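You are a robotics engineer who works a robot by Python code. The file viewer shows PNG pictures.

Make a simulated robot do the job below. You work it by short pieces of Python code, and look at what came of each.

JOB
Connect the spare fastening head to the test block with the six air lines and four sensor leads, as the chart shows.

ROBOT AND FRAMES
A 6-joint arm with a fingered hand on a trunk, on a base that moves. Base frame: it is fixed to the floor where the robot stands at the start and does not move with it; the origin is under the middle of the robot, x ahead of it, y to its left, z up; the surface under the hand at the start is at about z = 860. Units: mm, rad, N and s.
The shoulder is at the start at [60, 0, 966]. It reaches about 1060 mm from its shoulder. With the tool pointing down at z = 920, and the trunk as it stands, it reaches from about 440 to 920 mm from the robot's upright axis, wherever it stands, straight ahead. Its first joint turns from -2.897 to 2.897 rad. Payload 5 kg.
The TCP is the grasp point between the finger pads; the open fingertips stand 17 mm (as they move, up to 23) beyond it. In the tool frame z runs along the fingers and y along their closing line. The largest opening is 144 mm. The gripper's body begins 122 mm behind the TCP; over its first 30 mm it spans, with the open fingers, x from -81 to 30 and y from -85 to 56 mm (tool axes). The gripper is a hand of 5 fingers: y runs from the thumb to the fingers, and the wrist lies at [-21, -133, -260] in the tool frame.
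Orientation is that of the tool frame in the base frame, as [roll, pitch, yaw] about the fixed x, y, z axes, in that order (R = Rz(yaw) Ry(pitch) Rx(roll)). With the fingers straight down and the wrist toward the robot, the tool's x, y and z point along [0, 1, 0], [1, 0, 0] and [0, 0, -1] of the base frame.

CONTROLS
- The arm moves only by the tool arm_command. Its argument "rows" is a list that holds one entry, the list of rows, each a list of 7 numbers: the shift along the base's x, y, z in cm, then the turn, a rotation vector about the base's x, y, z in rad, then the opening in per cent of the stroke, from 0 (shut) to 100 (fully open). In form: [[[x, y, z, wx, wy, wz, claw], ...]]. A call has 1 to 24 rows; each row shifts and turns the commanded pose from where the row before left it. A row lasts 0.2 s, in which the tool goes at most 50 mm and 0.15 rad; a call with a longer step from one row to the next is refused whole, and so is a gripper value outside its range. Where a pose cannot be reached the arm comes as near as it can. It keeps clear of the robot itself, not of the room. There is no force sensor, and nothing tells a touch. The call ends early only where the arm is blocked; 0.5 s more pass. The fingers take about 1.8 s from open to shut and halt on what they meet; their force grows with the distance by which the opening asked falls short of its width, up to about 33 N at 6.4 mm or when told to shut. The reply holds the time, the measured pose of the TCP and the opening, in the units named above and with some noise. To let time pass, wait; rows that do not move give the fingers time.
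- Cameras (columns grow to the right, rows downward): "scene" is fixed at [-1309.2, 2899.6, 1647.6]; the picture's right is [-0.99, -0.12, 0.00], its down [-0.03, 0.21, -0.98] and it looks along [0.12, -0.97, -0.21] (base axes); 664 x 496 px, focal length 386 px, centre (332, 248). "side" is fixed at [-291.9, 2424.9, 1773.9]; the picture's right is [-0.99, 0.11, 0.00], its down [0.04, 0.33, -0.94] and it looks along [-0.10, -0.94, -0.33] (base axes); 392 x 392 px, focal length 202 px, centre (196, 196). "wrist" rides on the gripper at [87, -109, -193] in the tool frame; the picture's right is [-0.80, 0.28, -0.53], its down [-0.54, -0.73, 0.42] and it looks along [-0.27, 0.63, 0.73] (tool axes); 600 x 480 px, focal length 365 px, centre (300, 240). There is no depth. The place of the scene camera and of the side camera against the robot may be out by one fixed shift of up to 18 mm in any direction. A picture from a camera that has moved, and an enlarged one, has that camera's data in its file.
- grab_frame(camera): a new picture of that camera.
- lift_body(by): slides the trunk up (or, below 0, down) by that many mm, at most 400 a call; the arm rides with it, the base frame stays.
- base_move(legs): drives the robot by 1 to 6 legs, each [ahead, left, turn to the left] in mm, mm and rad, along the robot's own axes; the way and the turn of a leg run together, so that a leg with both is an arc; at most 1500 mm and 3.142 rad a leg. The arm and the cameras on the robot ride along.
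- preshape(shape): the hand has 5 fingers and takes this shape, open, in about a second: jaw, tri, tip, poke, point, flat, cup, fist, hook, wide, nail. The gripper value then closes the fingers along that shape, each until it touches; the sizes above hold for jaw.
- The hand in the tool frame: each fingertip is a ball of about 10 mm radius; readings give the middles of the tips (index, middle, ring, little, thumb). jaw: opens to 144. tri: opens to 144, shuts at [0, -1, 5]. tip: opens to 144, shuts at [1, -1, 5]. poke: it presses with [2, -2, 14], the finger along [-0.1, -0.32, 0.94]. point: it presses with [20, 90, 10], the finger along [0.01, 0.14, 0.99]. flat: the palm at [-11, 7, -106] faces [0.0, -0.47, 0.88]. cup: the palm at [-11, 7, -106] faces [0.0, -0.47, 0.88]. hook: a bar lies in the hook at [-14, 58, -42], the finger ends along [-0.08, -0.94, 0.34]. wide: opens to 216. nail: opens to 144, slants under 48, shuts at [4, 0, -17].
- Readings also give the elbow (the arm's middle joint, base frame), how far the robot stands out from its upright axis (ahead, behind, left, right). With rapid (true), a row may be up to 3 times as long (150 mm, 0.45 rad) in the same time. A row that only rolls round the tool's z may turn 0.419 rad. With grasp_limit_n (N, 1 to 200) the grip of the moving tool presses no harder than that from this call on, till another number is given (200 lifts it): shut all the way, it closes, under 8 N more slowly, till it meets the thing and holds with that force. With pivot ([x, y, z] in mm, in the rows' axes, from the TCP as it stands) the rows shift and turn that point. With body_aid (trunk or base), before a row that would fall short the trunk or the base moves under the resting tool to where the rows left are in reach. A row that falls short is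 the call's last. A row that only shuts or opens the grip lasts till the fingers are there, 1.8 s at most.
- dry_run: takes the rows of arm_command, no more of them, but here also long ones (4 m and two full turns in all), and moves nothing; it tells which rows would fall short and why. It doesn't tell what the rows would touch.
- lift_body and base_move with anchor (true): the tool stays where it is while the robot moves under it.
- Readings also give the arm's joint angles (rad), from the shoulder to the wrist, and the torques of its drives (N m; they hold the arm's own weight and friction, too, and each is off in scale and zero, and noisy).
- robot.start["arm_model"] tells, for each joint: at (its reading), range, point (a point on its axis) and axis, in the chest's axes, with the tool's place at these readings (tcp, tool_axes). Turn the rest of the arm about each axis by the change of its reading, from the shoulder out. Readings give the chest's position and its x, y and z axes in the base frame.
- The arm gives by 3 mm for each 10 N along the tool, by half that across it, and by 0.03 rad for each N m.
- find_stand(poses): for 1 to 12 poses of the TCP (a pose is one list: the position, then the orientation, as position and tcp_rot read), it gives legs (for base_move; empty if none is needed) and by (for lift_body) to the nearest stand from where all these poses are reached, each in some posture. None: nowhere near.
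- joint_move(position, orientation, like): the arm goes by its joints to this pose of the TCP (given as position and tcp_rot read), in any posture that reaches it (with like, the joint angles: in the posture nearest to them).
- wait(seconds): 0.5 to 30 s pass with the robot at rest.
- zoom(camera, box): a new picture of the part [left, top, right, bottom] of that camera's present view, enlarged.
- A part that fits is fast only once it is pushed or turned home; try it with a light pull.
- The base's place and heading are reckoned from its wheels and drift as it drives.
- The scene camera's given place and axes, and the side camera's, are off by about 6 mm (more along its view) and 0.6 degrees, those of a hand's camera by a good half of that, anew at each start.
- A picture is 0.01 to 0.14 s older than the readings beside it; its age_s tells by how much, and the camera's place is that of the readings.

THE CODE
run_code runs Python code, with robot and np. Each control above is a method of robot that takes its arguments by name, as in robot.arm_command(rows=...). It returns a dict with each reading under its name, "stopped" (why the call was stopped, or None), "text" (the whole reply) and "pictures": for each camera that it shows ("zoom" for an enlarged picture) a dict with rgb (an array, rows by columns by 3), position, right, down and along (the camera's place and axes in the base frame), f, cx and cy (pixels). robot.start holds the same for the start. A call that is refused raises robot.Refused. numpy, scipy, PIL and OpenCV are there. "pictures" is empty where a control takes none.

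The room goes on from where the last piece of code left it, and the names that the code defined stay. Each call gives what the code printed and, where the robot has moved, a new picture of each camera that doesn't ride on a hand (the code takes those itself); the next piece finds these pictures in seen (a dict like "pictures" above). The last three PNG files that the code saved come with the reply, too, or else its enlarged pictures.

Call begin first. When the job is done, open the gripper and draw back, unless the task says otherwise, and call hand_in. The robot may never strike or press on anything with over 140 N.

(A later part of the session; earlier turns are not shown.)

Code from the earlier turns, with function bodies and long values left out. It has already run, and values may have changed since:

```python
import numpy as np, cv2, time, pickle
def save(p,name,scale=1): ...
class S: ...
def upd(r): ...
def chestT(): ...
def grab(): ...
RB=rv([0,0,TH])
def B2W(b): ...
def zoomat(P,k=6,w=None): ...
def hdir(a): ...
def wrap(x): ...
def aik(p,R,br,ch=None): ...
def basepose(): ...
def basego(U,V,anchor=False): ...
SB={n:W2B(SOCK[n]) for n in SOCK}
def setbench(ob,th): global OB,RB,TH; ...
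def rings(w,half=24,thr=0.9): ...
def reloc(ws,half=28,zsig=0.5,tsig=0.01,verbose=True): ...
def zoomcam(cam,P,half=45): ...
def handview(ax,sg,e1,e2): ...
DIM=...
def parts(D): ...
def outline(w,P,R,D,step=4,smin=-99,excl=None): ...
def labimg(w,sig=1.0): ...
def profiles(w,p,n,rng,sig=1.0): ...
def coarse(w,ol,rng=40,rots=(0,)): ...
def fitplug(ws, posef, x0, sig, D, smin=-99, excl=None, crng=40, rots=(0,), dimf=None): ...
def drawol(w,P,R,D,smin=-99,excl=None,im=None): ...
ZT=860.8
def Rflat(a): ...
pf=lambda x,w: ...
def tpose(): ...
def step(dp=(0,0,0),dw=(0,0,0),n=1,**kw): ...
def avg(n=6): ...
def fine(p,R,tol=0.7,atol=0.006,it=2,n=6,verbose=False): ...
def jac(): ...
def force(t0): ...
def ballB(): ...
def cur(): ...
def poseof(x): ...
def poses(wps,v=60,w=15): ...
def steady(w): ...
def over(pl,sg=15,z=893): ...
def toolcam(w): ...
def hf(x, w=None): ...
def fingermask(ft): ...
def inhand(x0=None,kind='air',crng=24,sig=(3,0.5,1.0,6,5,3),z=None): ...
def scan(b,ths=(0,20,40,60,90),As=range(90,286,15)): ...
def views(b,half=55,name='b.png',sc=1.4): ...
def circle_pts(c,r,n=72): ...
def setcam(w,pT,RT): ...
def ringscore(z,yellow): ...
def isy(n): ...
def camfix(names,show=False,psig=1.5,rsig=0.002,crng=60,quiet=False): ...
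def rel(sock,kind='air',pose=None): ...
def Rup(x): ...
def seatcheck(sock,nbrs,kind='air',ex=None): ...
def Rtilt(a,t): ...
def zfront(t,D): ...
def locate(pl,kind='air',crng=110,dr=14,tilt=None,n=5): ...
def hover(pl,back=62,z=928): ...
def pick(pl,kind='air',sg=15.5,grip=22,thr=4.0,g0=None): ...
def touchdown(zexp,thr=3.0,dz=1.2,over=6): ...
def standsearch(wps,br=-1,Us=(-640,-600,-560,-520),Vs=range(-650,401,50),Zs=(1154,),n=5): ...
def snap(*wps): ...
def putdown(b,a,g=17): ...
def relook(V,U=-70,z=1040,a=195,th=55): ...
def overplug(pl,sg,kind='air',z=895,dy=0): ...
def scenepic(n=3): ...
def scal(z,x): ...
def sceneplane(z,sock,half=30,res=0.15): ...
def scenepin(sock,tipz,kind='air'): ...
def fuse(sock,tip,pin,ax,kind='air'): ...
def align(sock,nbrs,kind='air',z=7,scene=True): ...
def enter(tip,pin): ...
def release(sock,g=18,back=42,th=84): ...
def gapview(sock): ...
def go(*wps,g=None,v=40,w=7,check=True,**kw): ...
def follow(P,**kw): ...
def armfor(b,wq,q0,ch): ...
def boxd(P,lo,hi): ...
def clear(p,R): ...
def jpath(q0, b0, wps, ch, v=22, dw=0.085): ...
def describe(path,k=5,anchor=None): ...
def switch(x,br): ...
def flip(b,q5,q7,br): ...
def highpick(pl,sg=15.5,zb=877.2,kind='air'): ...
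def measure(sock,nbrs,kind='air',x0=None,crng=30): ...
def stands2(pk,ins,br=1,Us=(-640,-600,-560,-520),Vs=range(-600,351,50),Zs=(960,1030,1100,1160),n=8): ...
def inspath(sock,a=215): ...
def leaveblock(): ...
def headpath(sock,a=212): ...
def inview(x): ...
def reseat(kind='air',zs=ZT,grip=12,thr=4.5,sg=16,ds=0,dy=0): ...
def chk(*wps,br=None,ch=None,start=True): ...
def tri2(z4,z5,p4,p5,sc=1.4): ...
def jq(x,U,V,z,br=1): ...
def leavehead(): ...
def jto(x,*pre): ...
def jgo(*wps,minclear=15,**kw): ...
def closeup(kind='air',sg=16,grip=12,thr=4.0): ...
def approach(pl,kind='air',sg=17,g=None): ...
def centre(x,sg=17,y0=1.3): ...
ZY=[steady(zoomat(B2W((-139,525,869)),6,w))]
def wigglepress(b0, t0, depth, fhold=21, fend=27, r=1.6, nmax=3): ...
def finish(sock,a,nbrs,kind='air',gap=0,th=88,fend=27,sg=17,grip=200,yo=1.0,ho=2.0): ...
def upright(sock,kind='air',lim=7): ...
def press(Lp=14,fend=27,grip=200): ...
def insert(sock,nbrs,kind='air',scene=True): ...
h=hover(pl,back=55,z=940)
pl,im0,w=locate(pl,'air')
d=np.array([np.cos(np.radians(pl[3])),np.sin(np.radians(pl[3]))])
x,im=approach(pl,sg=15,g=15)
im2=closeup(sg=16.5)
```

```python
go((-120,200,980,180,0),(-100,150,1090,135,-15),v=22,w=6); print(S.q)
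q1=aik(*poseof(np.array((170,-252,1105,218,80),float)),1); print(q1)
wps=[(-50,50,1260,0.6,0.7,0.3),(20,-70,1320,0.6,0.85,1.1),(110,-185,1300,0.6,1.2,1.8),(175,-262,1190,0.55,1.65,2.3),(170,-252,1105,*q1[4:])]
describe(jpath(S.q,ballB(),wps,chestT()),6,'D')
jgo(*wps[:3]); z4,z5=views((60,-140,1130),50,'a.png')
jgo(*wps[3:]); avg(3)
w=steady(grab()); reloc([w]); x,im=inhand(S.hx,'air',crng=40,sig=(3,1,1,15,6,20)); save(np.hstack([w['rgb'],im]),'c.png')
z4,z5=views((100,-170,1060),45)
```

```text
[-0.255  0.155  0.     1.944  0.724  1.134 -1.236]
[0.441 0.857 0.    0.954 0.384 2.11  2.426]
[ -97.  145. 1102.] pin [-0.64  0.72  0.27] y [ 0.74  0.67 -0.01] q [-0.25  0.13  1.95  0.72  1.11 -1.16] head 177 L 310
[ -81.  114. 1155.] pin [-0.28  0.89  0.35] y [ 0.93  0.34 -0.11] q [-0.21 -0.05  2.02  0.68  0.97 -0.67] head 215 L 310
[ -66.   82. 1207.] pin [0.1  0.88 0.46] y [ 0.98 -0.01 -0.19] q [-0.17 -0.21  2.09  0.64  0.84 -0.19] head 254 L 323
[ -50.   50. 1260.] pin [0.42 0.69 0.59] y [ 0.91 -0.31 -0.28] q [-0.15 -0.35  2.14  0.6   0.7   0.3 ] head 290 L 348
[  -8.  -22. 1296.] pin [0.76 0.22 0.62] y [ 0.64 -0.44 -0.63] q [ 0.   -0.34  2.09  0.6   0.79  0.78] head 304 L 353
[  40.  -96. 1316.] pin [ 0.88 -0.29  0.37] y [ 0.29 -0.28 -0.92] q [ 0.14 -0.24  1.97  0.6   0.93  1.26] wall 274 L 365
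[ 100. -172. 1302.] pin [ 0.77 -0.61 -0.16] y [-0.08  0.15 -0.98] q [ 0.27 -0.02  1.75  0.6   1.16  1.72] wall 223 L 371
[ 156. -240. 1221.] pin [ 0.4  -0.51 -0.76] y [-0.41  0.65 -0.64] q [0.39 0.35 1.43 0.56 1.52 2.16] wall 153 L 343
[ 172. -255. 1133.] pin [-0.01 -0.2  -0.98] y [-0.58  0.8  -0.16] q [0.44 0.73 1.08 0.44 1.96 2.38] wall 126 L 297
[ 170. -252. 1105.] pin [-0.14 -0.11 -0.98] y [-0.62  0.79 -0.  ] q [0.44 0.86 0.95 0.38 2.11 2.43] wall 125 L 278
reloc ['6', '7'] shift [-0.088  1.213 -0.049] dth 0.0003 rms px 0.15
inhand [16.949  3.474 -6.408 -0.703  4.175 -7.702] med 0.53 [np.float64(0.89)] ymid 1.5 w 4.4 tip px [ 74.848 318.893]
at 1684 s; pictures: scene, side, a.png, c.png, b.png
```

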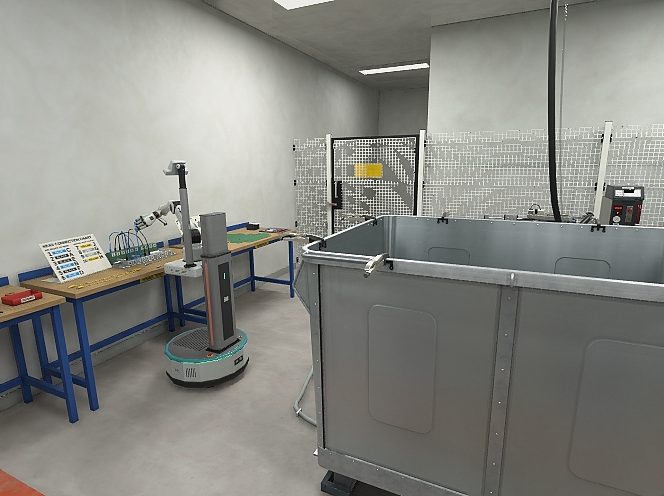

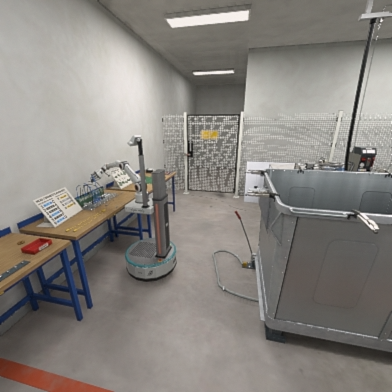

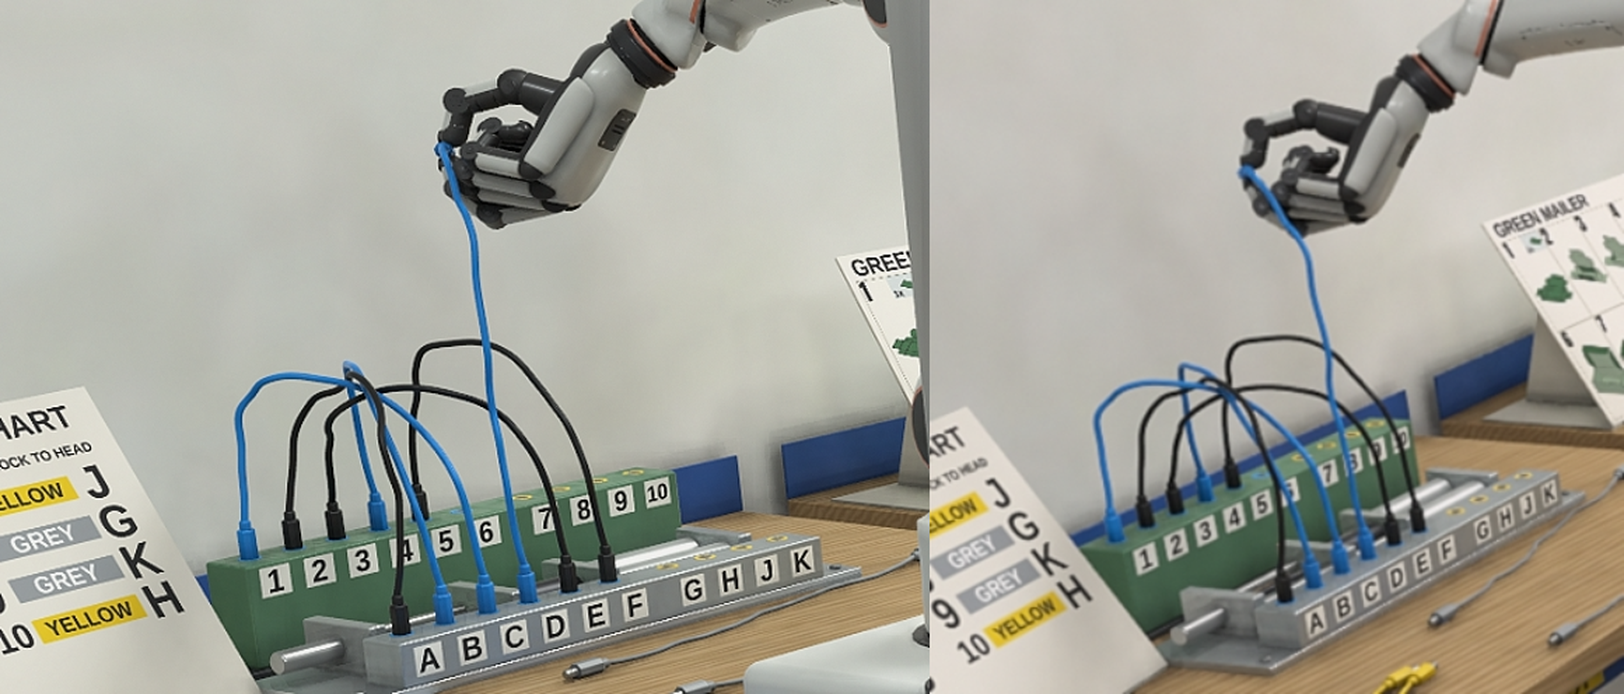

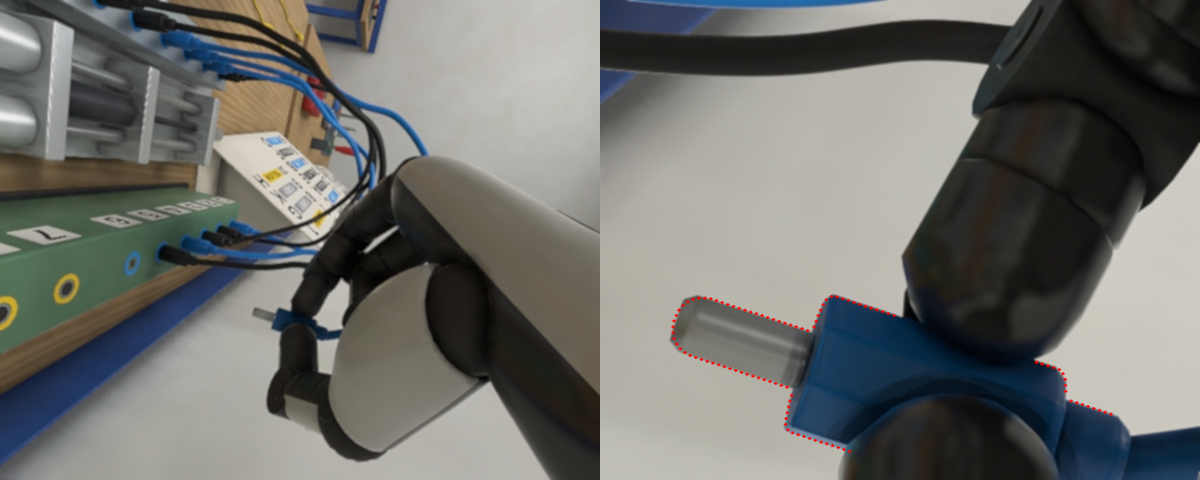

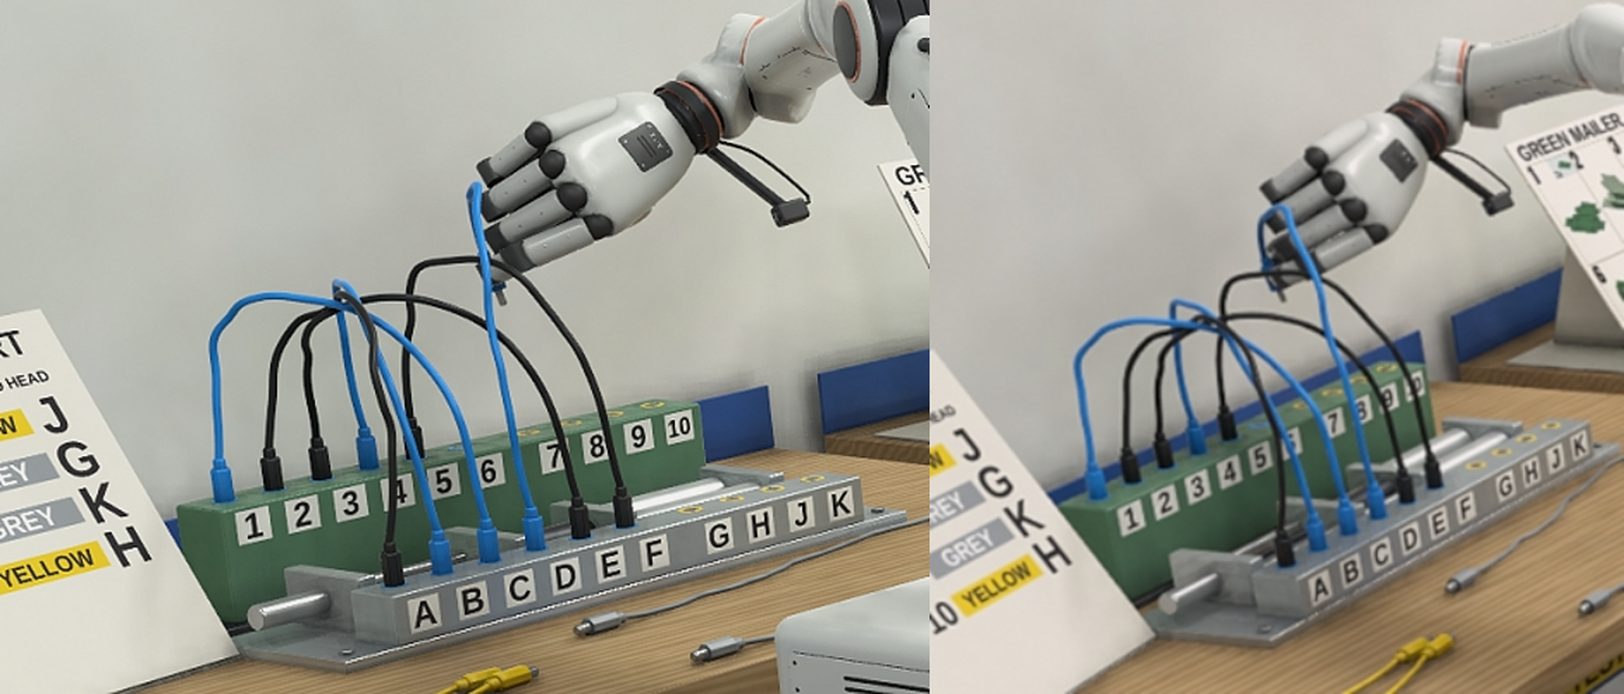

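```python
s=SB['6']; go((s[0]-5,s[1]-25,s[2]+90,216,88),(s[0]-5,s[1]-3,s[2]+68,215,90),v=15)
ok=insert('6',['6','7','8'],'air'); print(ok)
z4,z5=views((100,-170,1030),45)
```

```text
inhand [16.977  3.185 -7.036 -0.589  2.86  -5.15 ] med 0.56 [np.float64(0.89)] ymid 1.1 w 3.4 tip px [ 75.784 316.452]
camfix [('6', np.float32(0.85)), ('7', np.float32(0.85)), ('8', np.float32(0.84))] cam shift [-1.017 -1.021  0.506] rot [ 2.047 -0.684 -3.671] med 0.29 bias 1.06
tip rel [ 4.228 -1.961 37.758] pinch axis pt [ 3.609 -0.721 68.704] tilt 2.6 axis [ 0.02  -0.04  -0.999]
tip rel [ 4.228 -1.961 37.758] pinch axis pt [ 3.609 -0.721 68.704] tilt 2.6 axis [ 0.02  -0.04  -0.999]
inhand [16.977  3.152 -7.126 -0.556  2.893 -5.251] med 0.51 [np.float64(0.9)] ymid 1.1 w 3.4 tip px [ 75.756 316.657]
camfix [('6', np.float32(0.83)), ('7', np.float32(0.84)), ('8', np.float32(0.83))] cam shift [-1.084 -1.946 -0.469] rot [ 0.886 -0.489 -3.054] med 0.29 bias 1.18
tip rel [ 3.786 -2.679 38.434] pinch axis pt [ 3.83  -2.613 69.41 ] tilt 0.1 axis [-0.001 -0.002 -1.   ]
tip rel [ 3.786 -2.679 38.434] pinch axis pt [ 3.83  -2.613 69.41 ] tilt 0.1 axis [-0.001 -0.002 -1.   ]
inhand [16.986  3.136 -7.115 -0.338  2.716 -5.402] med 0.51 [np.float64(0.89)] ymid 1.1 w 3.4 tip px [ 75.806 316.309]
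camfix [('6', np.float32(0.7)), ('7', np.float32(0.79)), ('8', np.float32(0.83))] cam shift [ 0.621 -1.348  0.435] rot [ 1.572  1.467 -2.086] med 0.37 bias 0.74
tip rel [ 0.332 -0.873  6.061] pinch axis pt [ 0.398 -0.955 37.047] tilt 0.2 axis [-0.002  0.003 -1.   ]
scene: pin at -0.15 mm (score 25) along [-0.601 -0.799]
  range correction 0.7
fused tip [ 0.65  -0.296  6.061]
enter  [-0.5 F0.1] [-2.3 F-0.2] [-3.9 F2.2] [-7.5 F2.7] [-8.0 F5.2] w 3.3 ok True
wiggle  [-9.2 F4] [-9.5 F7] [-10.5 F10] [-12.8 F11] [-12.4 F13] [-15.2 F11] [-17.6 F12] [-17.9 F16] [-17.2 F19] [-18.4 F24] W (-18.8 -1,-2,24) (-18.9 -6,-2,23) (-18.6 -9,-1,24) (-18.5 -7,2,24) (-18.4 -6,1,21) [-18.6 F25] [-19.1 F28]
w 2.9
True
at 1721 s; pictures: scene, side, a.png, c.png, b.png
```

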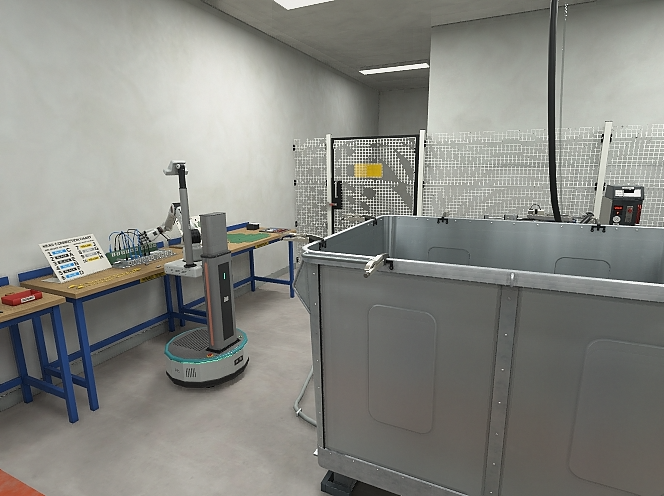

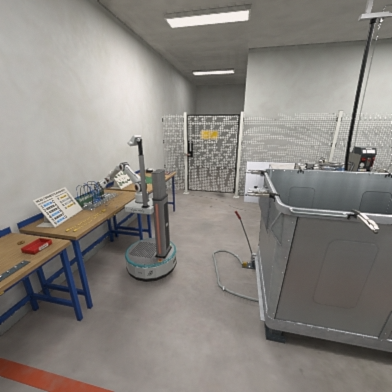

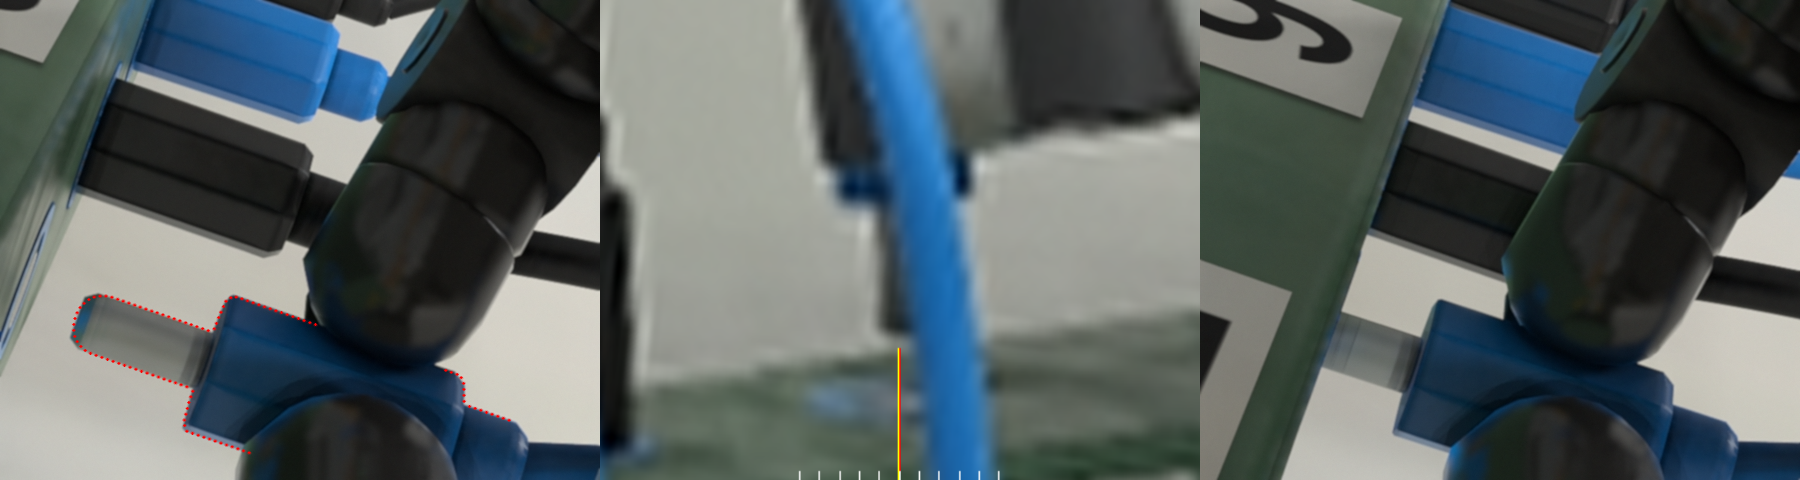

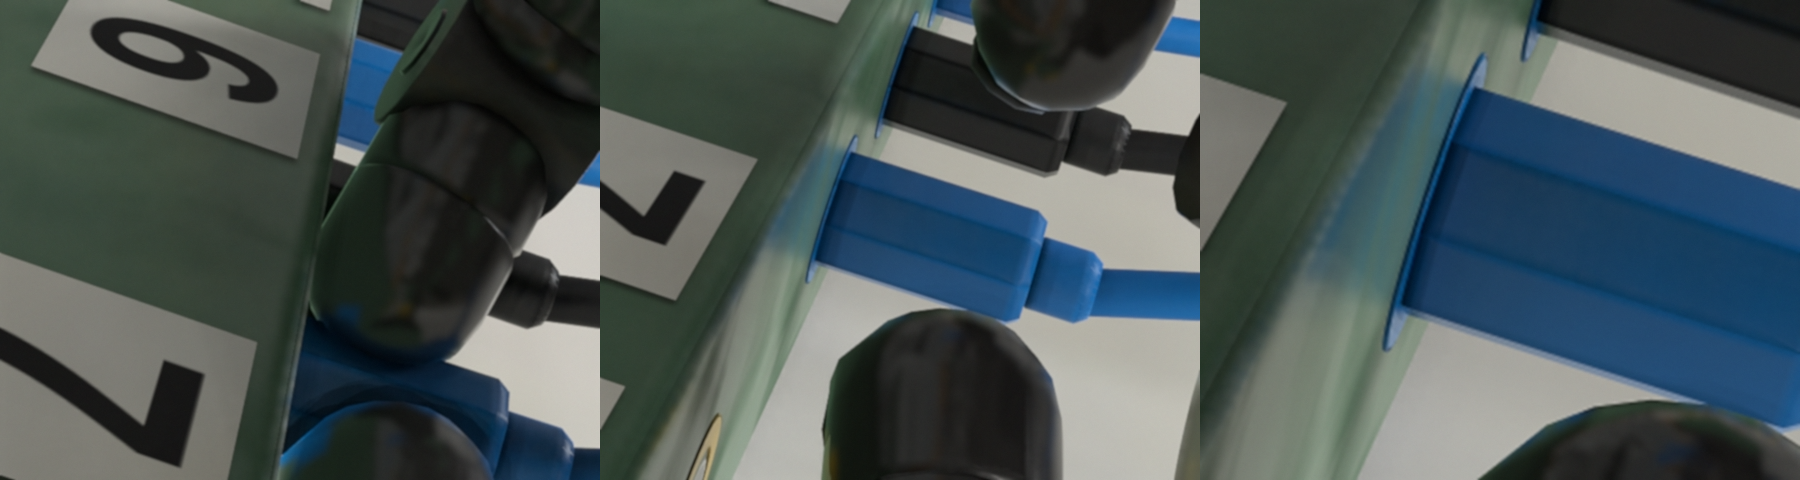

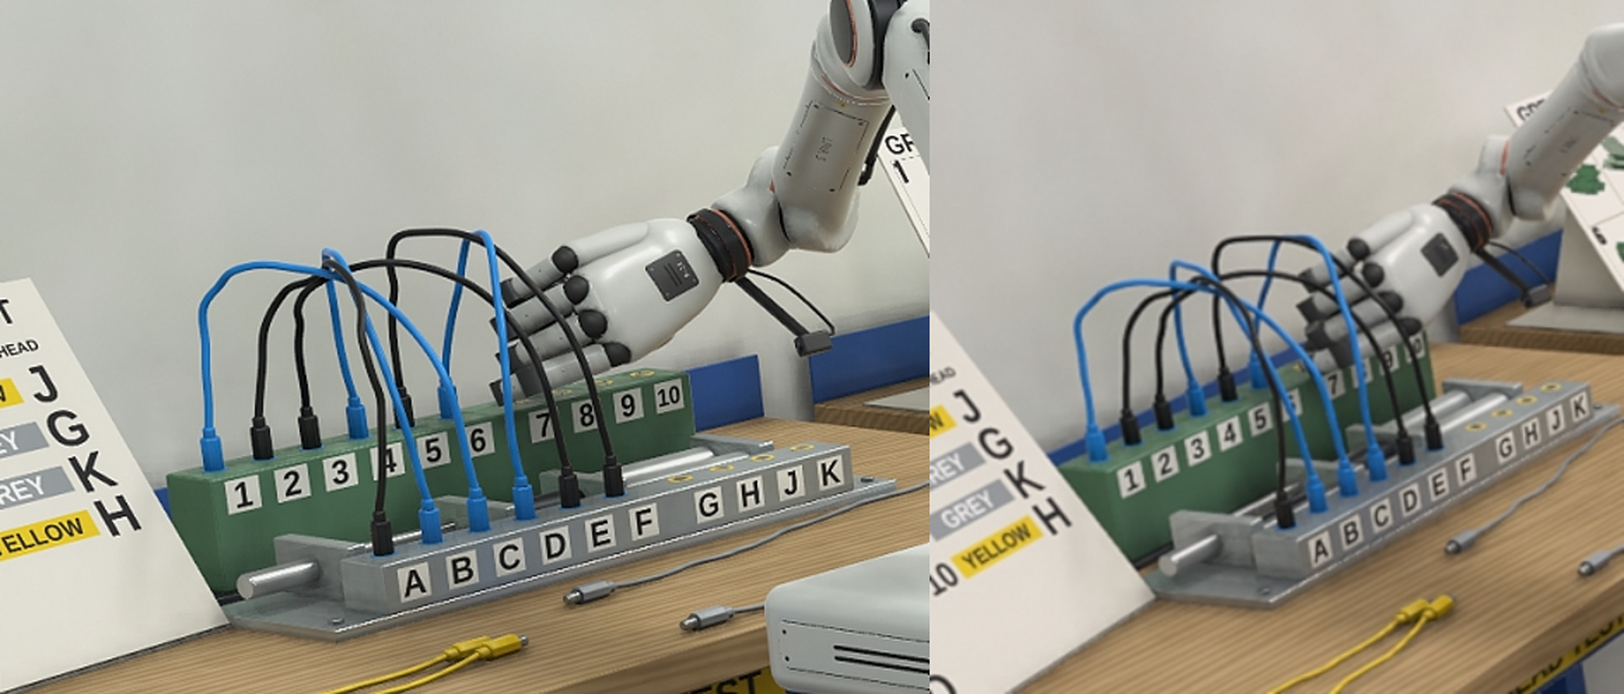

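```python
leaveblock(); basego(-705,-260)
ws=snap((-40,-420,1040,215,65)); reloc(ws)
pl=[-253,-553,868.8,270]; h=hover(pl); U,V=basepose()[0]; print(jq(h,U,V,1104),jq((-253,-536,872,270,0),U,V,1104))
jto((h[0],h[1],1020,270,0)); go(h); avg(5); w=steady(grab()); z1=steady(zoomat(B2W((-253,-543,869)),5,w))
save(np.hstack([w['rgb'],z1['rgb']]),'a.png',1.3)
```

```text
base (array([-709.515, -256.181]), np.float64(-0.011855977175100396))
reloc ['J', 'K'] shift [-0.829  0.536  0.076] dth 0.0018 rms px 0.07
(array([ 0.24,  0.53,  1.77, -0.97,  1.76,  2.66]), np.float64(0.34)) (array([ 0.32,  0.65,  1.73, -0.96,  1.63,  2.7 ]), np.float64(0.3))
at 1733 s; pictures: scene, side, a.png
```

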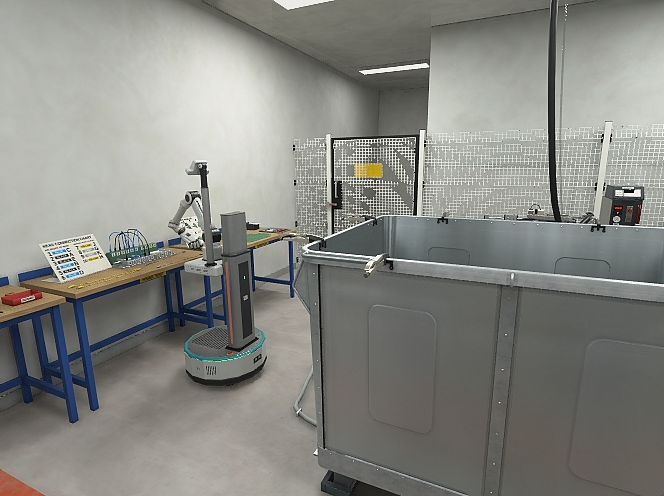

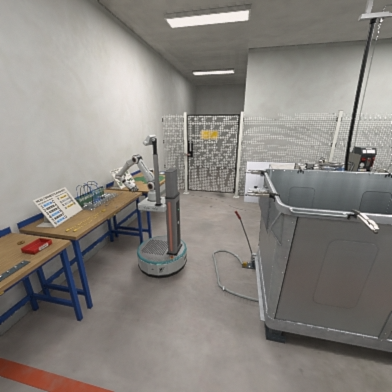

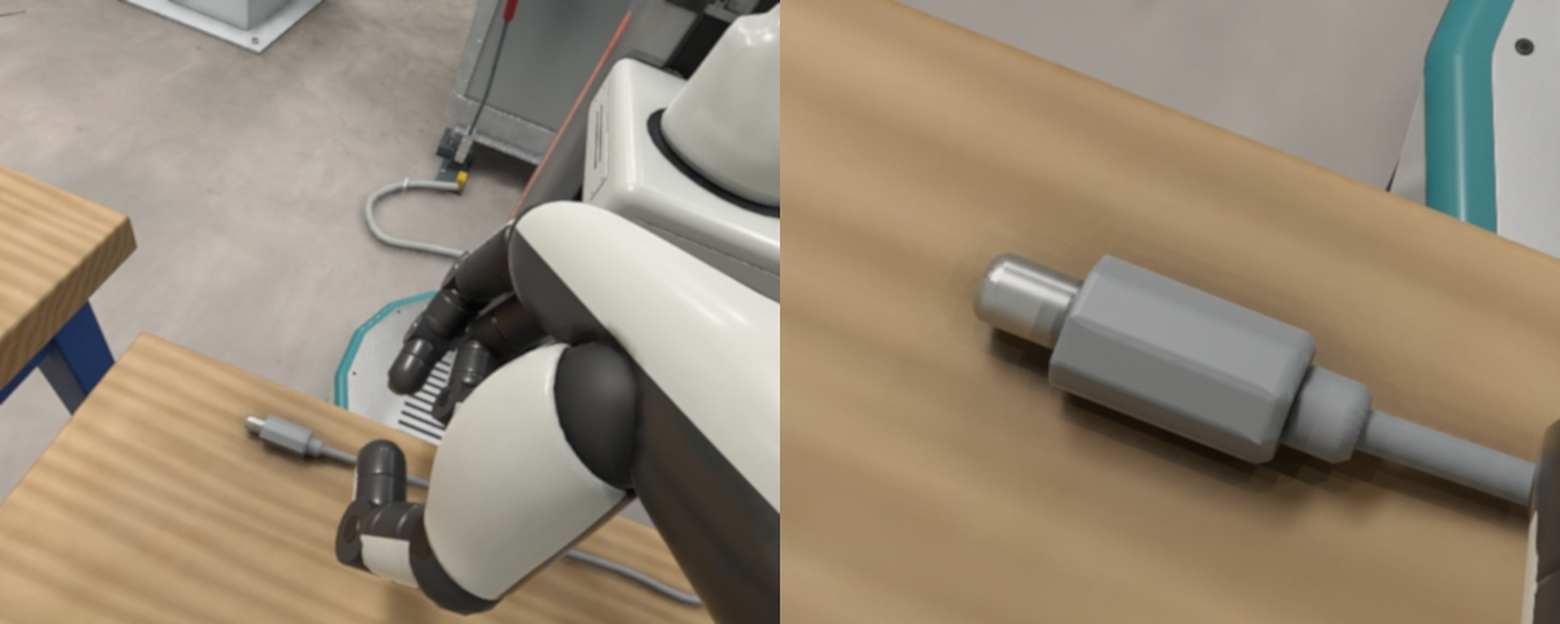

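```python
keys=['rp','Lp','rt','af','Lb','rb','Lo']; D0=dict(DIM['sen']); ims=[]
for z,p0 in ((z1,[-253,-555,270]),(ZY[0],[-139,539,90])):
    dfn=lambda x:dict(D0,**dict(zip(keys,x[3:])))
    f=lambda x,w:(B2W([x[0],x[1],ZT+x[6]/2]),Rflat(x[2]))
    x0=p0+[4.5,12,2.5,16,28,5.5,8.5]
    x,info=fitplug([z],f,x0,[15,15,12,.01,.01,.01,.01,.01,.01,.01],D0,crng=110,rots=np.radians(np.arange(-14,15,2)),dimf=dfn)
    for k in range(2): x,info=fitplug([z],f,x,[15,15,12,1,2,1,2,2,1,2],D0,crng=0,dimf=dfn)
    print(x.round(2),info['med'],info['ok']); ims.append(drawol(z,*f(x,z),dfn(x)))
save(np.hstack(ims),'a.png',1.3)
```

```text
[-246.53 -552.18  270.18    4.37   10.87    2.91   16.49   28.      5.93    8.5 ] 0.11242925341134116 [np.float64(0.7)]
[-135.86  531.19   86.64    3.97   11.9     1.27   15.66   28.      5.44    8.5 ] 0.15674710830406235 [np.float64(0.57)]
at 1733 s; pictures: a.png
```

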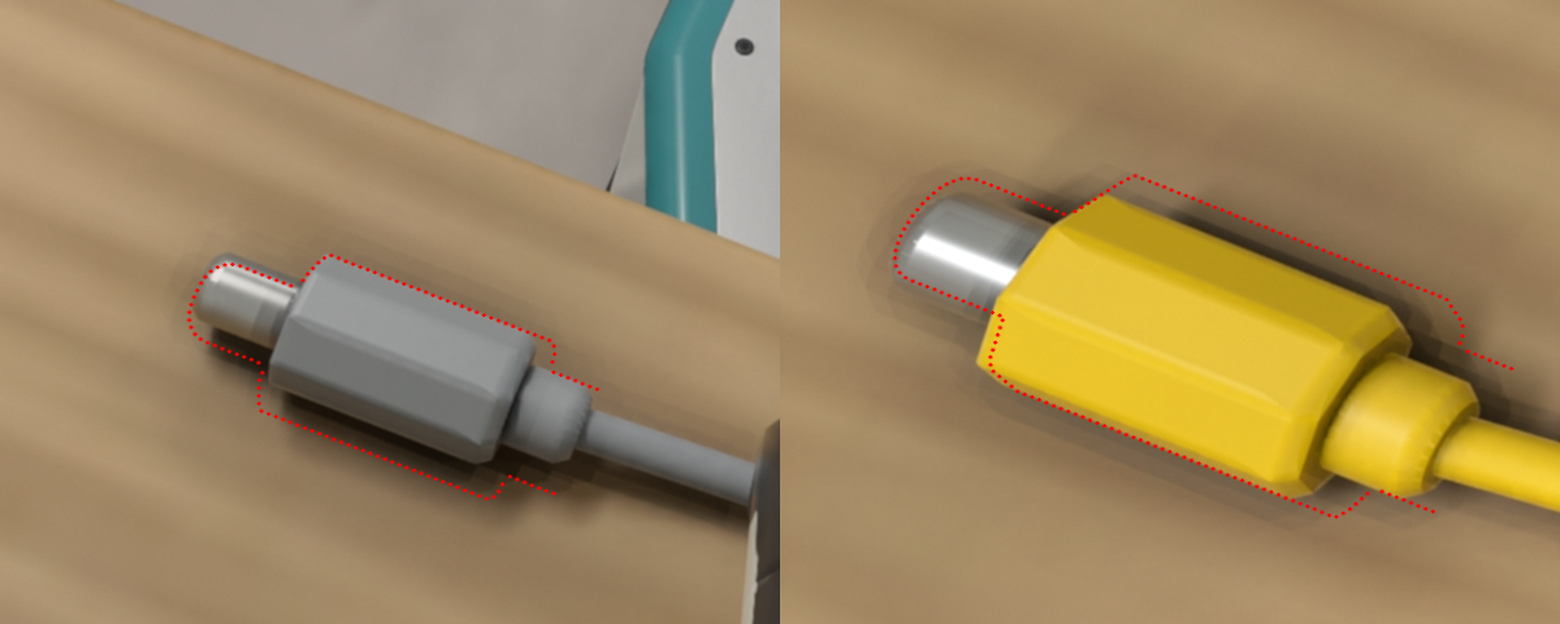

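```python
ims=[]
for z,p0 in ((z1,[-248,-551,270]),(ZY[0],[-137,531,88])):
    x0=p0+[4.0,12,2.5,13.4,26,4.6,8]
    x,info=fitplug([z],f,x0,[15,15,12,.01,.01,.01,.01,.01,.01,.01],D0,crng=60,rots=np.radians(np.arange(-8,9,1)),dimf=dfn)
    for k in range(2): x,info=fitplug([z],f,x,[15,15,12,1,2,1,2,2,1,2],D0,crng=0,dimf=dfn)
    print(x.round(2),info['med'],info['ok']); ims.append(drawol(z,*f(x,z),dfn(x)))
save(np.hstack(ims),'a.png',1.3)
```

```text
[-248.51 -552.55  270.28    3.97   10.91    1.81   13.97   26.02    4.52    8.  ] 0.11172075969883695 [np.float64(0.97)]
[-136.58  532.76   86.55    4.01   11.49    3.34   13.87   26.2     4.51    8.  ] 0.14298557855793312 [np.float64(0.84)]
at 1733 s; pictures: a.png
```

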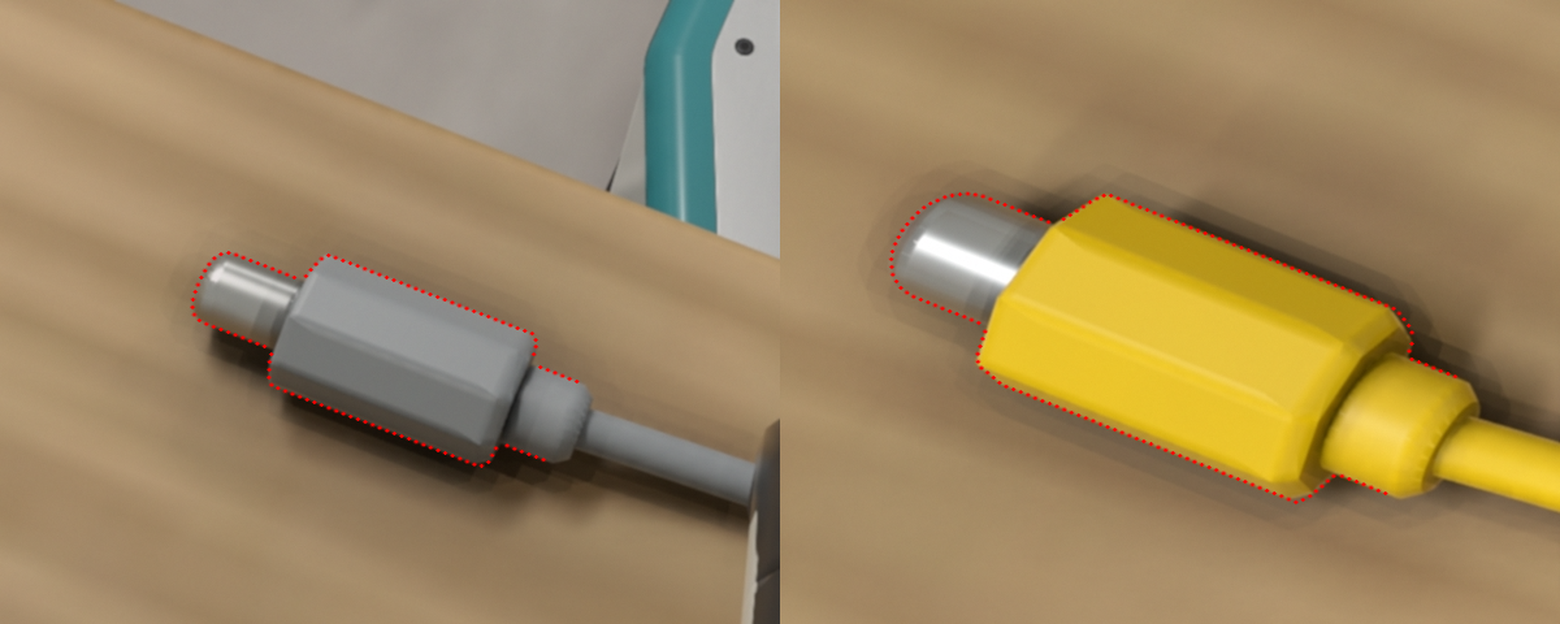

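```python
DIM['sen']=dict(rp=4.0,Lp=11.0,rt=2.2,af=14.0,Lb=26.0,ch=0.6,rb=4.5,Lo=8.0,rc=2.3)
def reseat(kind='air',zs=ZT,grip=12,thr=4.5,sg=16,ds=0,dy=0):
    avg(2); step((0,0,zs+16-ballB()[2]),n=2); S.g=12 if kind=='air' else 13; step(); step()
    step(np.array([0,0,4])-ds*hdir(cur()[3])+dy*S.R[:,1]); touchdown(zs+11.7,thr=thr,dz=1.4)
    S.g=0; step(grasp_limit_n=7); step(); w1=S.w; step(grasp_limit_n=grip); print('grip',w1,S.w)
    step((0,0,8),n=2); step((0,0,22),n=2)
    x,im=inhand([sg,1.8,-3.5,0,0,0],kind,crng=40,sig=(3,1,1,8,4,20)); return im
pl,im0,w=locate([-248.5,-552.5,867.8,270],'sen')
x,im=approach(pl,'sen',g=17); centre(x,16.5); im2=closeup('sen',sg=16.5); save(np.hstack([im[:,600:],im2]),'a.png'); print(S.q)
```

```text
plug [-248.51  -552.524  867.8    270.276   -0.   ] med 0.16 [np.float64(0.96)]
over [ 1.009 -1.078 -1.044]
inhand [ 17.056   0.123 -19.208   0.498  -0.084   3.766] med 0.16 [np.float64(0.88)] ymid 0.3 w 24.3 tip px [ 98.917 346.735]
touch  [877.2 876.9 F-0.6] [875.8 876.1 F-0.5] [874.4 874.5 F-0.8] [873.0 872.5 F-1.4] [871.6 871.3 F0.6] [870.2 871.6 F7.9]
grip 10.7 8.6
inhand [18.686  2.503 -5.518 -1.739  3.432  3.717] med 0.45 [np.float64(0.86)] ymid 1.7 w 7.2 tip px [ 92.423 307.855]
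[ 0.3    0.599  0.     1.731 -0.979  1.679  2.66 ]
at 1756 s; pictures: scene, side, a.png
```

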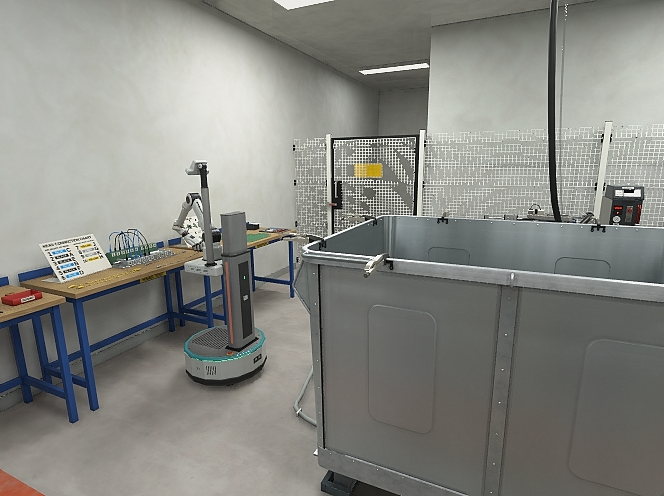

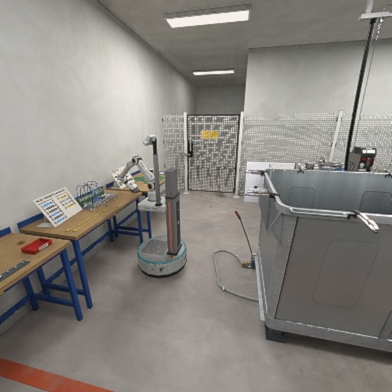

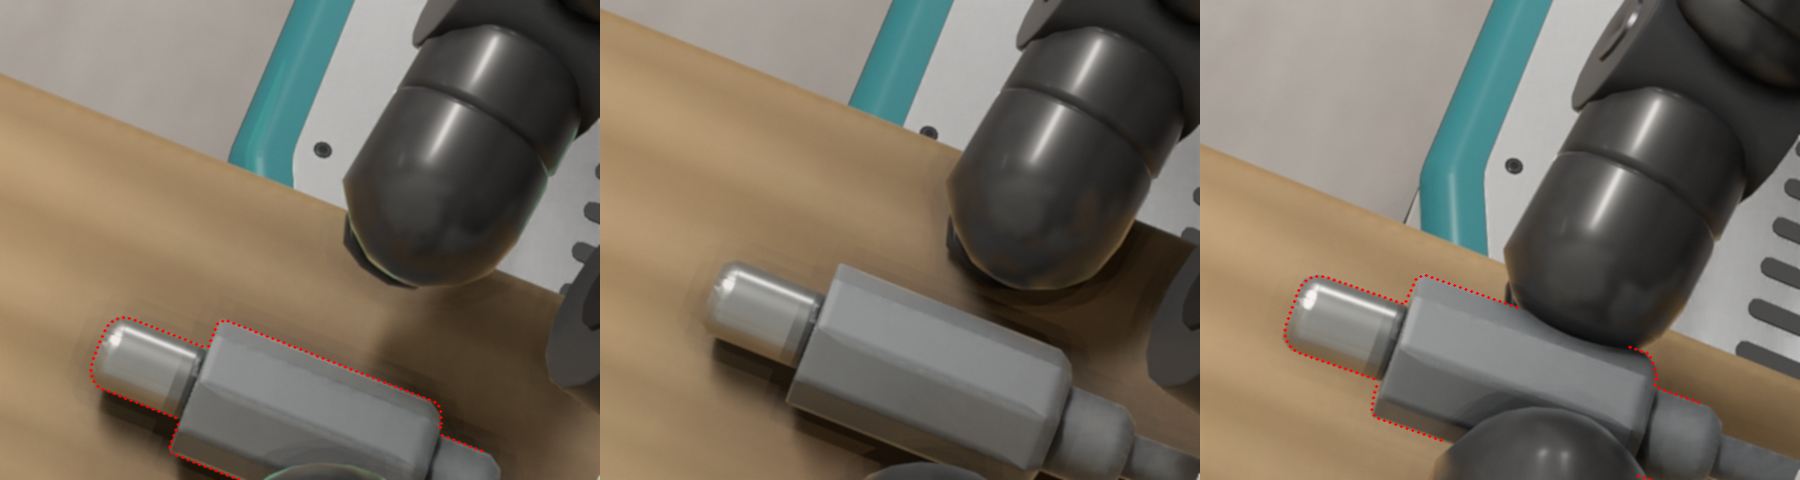

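```python
wps=[(-200,-460,1050,-0.97,1.45,2.6),(-145,-330,1240,-0.85,0.85,2.25),(-125,-200,1390,-0.3,0.6,1.3),(-115,-20,1410,0.5,0.7,0.3),(-100,115,1385,0.8,0.62,0.15)]
jgo(*wps[:2]); x,im=inhand(S.hx,'sen',crng=40,sig=(3,1,1,15,6,20)); views((-170,-220,1030),60,'a.png')
jgo(*wps[2:]); upd(robot.wait(seconds=15))
x,im=inhand(S.hx,'sen',crng=40,sig=(3,1,1,15,6,20))
z4,z5=views((-100,50,930),50)
```

```text
inhand [19.164  2.516 -6.385 -3.761  0.534  9.438] med 0.22 [np.float64(0.81)] ymid 1.5 w 5.4 tip px [ 89.367 303.702]
inhand [19.433  2.213 -5.539 -6.573  0.473 13.963] med 0.69 [np.float64(0.87)] ymid 1.7 w 5.3 tip px [ 90.296 294.332]
at 1785 s; pictures: scene, side, a.png, b.png
```

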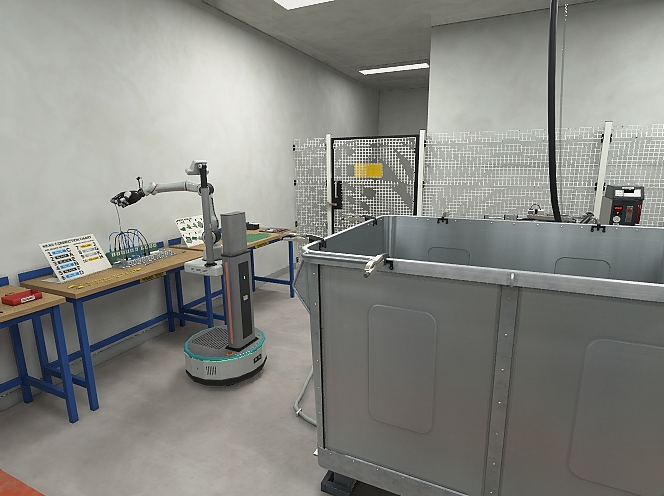

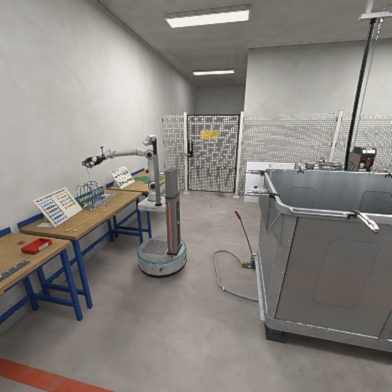

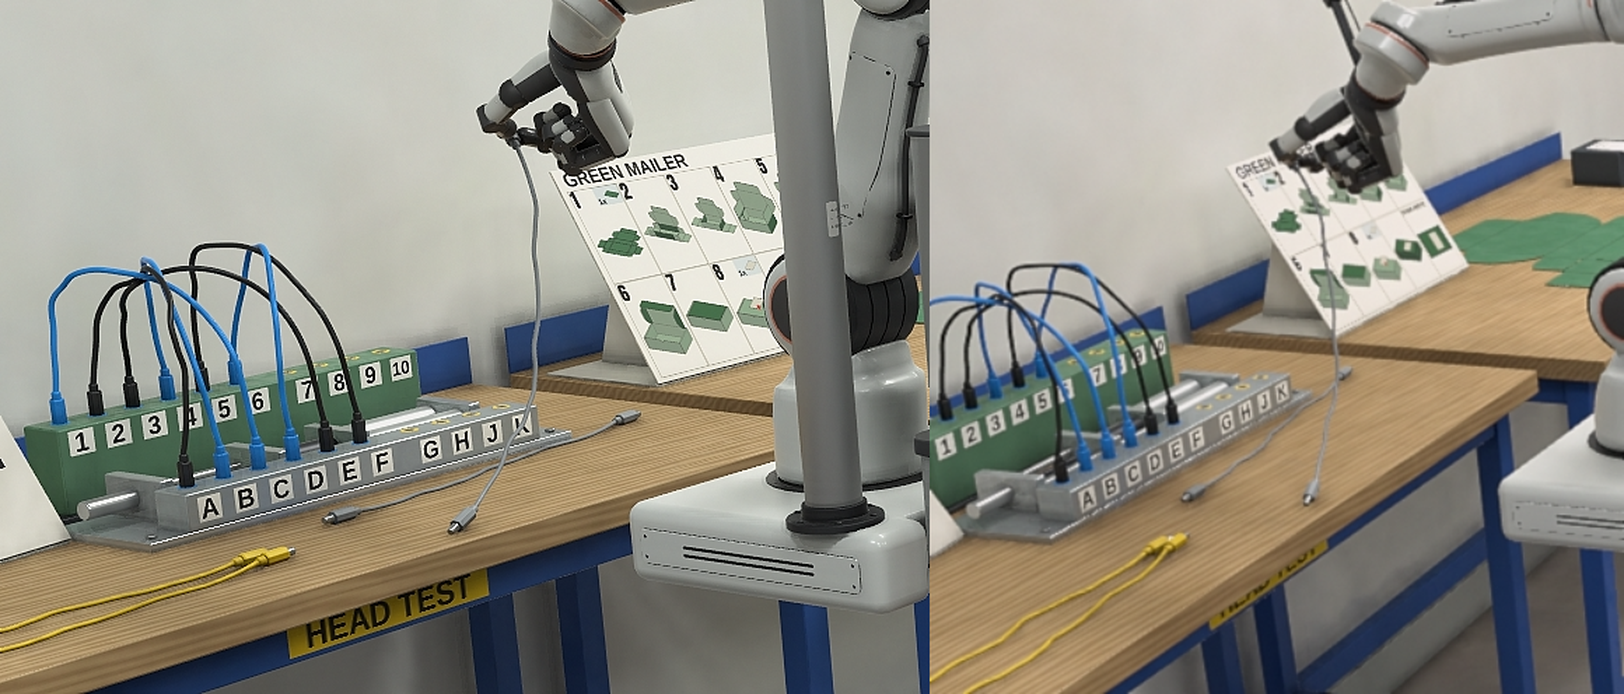

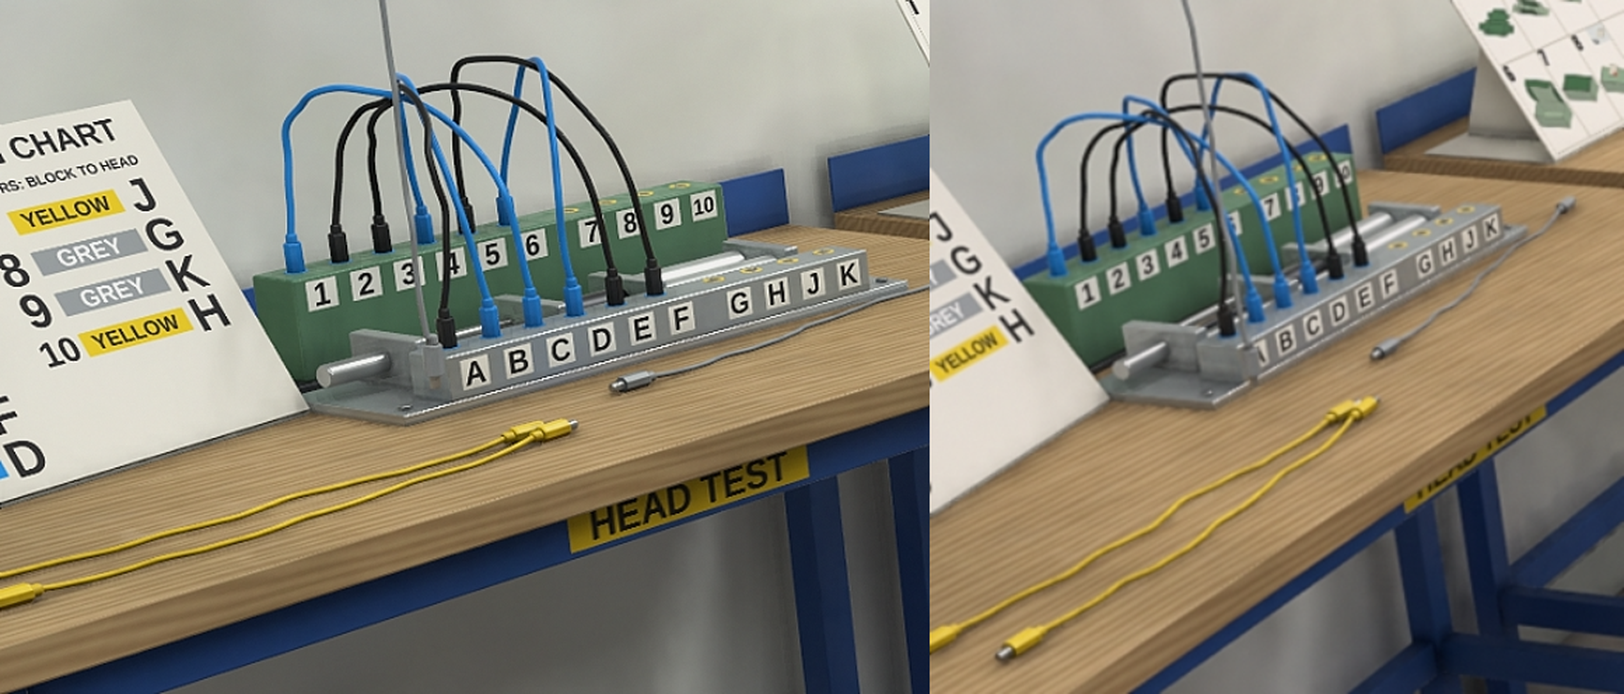

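```python
print('A',tri2(z4,z5,(448,348),(1227,336)),'tip',tri2(z4,z5,(436,386),(1250,378)))
q1=aik(*poseof(np.array((-15,-274,995,212,85),float)),1); print(q1)
step(RB@np.array([-20,-15,0.]),n=6); step(); step()
jgo((-122,98,1350,0.8,0.62,0.12)); step(); jgo((-115,65,1288,0.8,0.6,0.15)); step(); step()
jgo((-100,-5,1230,0.8,0.6,0.5),(-80,-80,1200,0.7,0.72,1.0),(-60,-170,1130,0.65,1.05,1.55)); step()
z4,z5=views((-80,-80,980),55,'a.png')
jgo((-35,-245,1035,0.65,1.45,2.0),(-15,-274,995,*q1[4:])); avg(3)
w=steady(grab()); reloc([w]); x,im=inhand(S.hx,'sen',crng=40,sig=(3,1,1,15,6,20)); save(np.hstack([w['rgb'],im]),'c.png')
z4,z5=views((-80,-100,930),45)
```

```text
A [ -5.968  -3.84  912.319] tip [-86.255  70.537 905.012]
[0.417 0.654 0.    1.639 0.717 1.712 2.176]
reloc ['G', 'H', 'J'] shift [ 0.305  1.043 -0.056] dth 0.0021 rms px 0.07
inhand [19.438  1.977 -6.721 -5.882 -0.295 11.996] med 0.47 [np.float64(0.95)] ymid 1.6 w 4.5 tip px [ 89.762 296.789]
at 1802 s; pictures: scene, side, a.png, c.png, b.png
```

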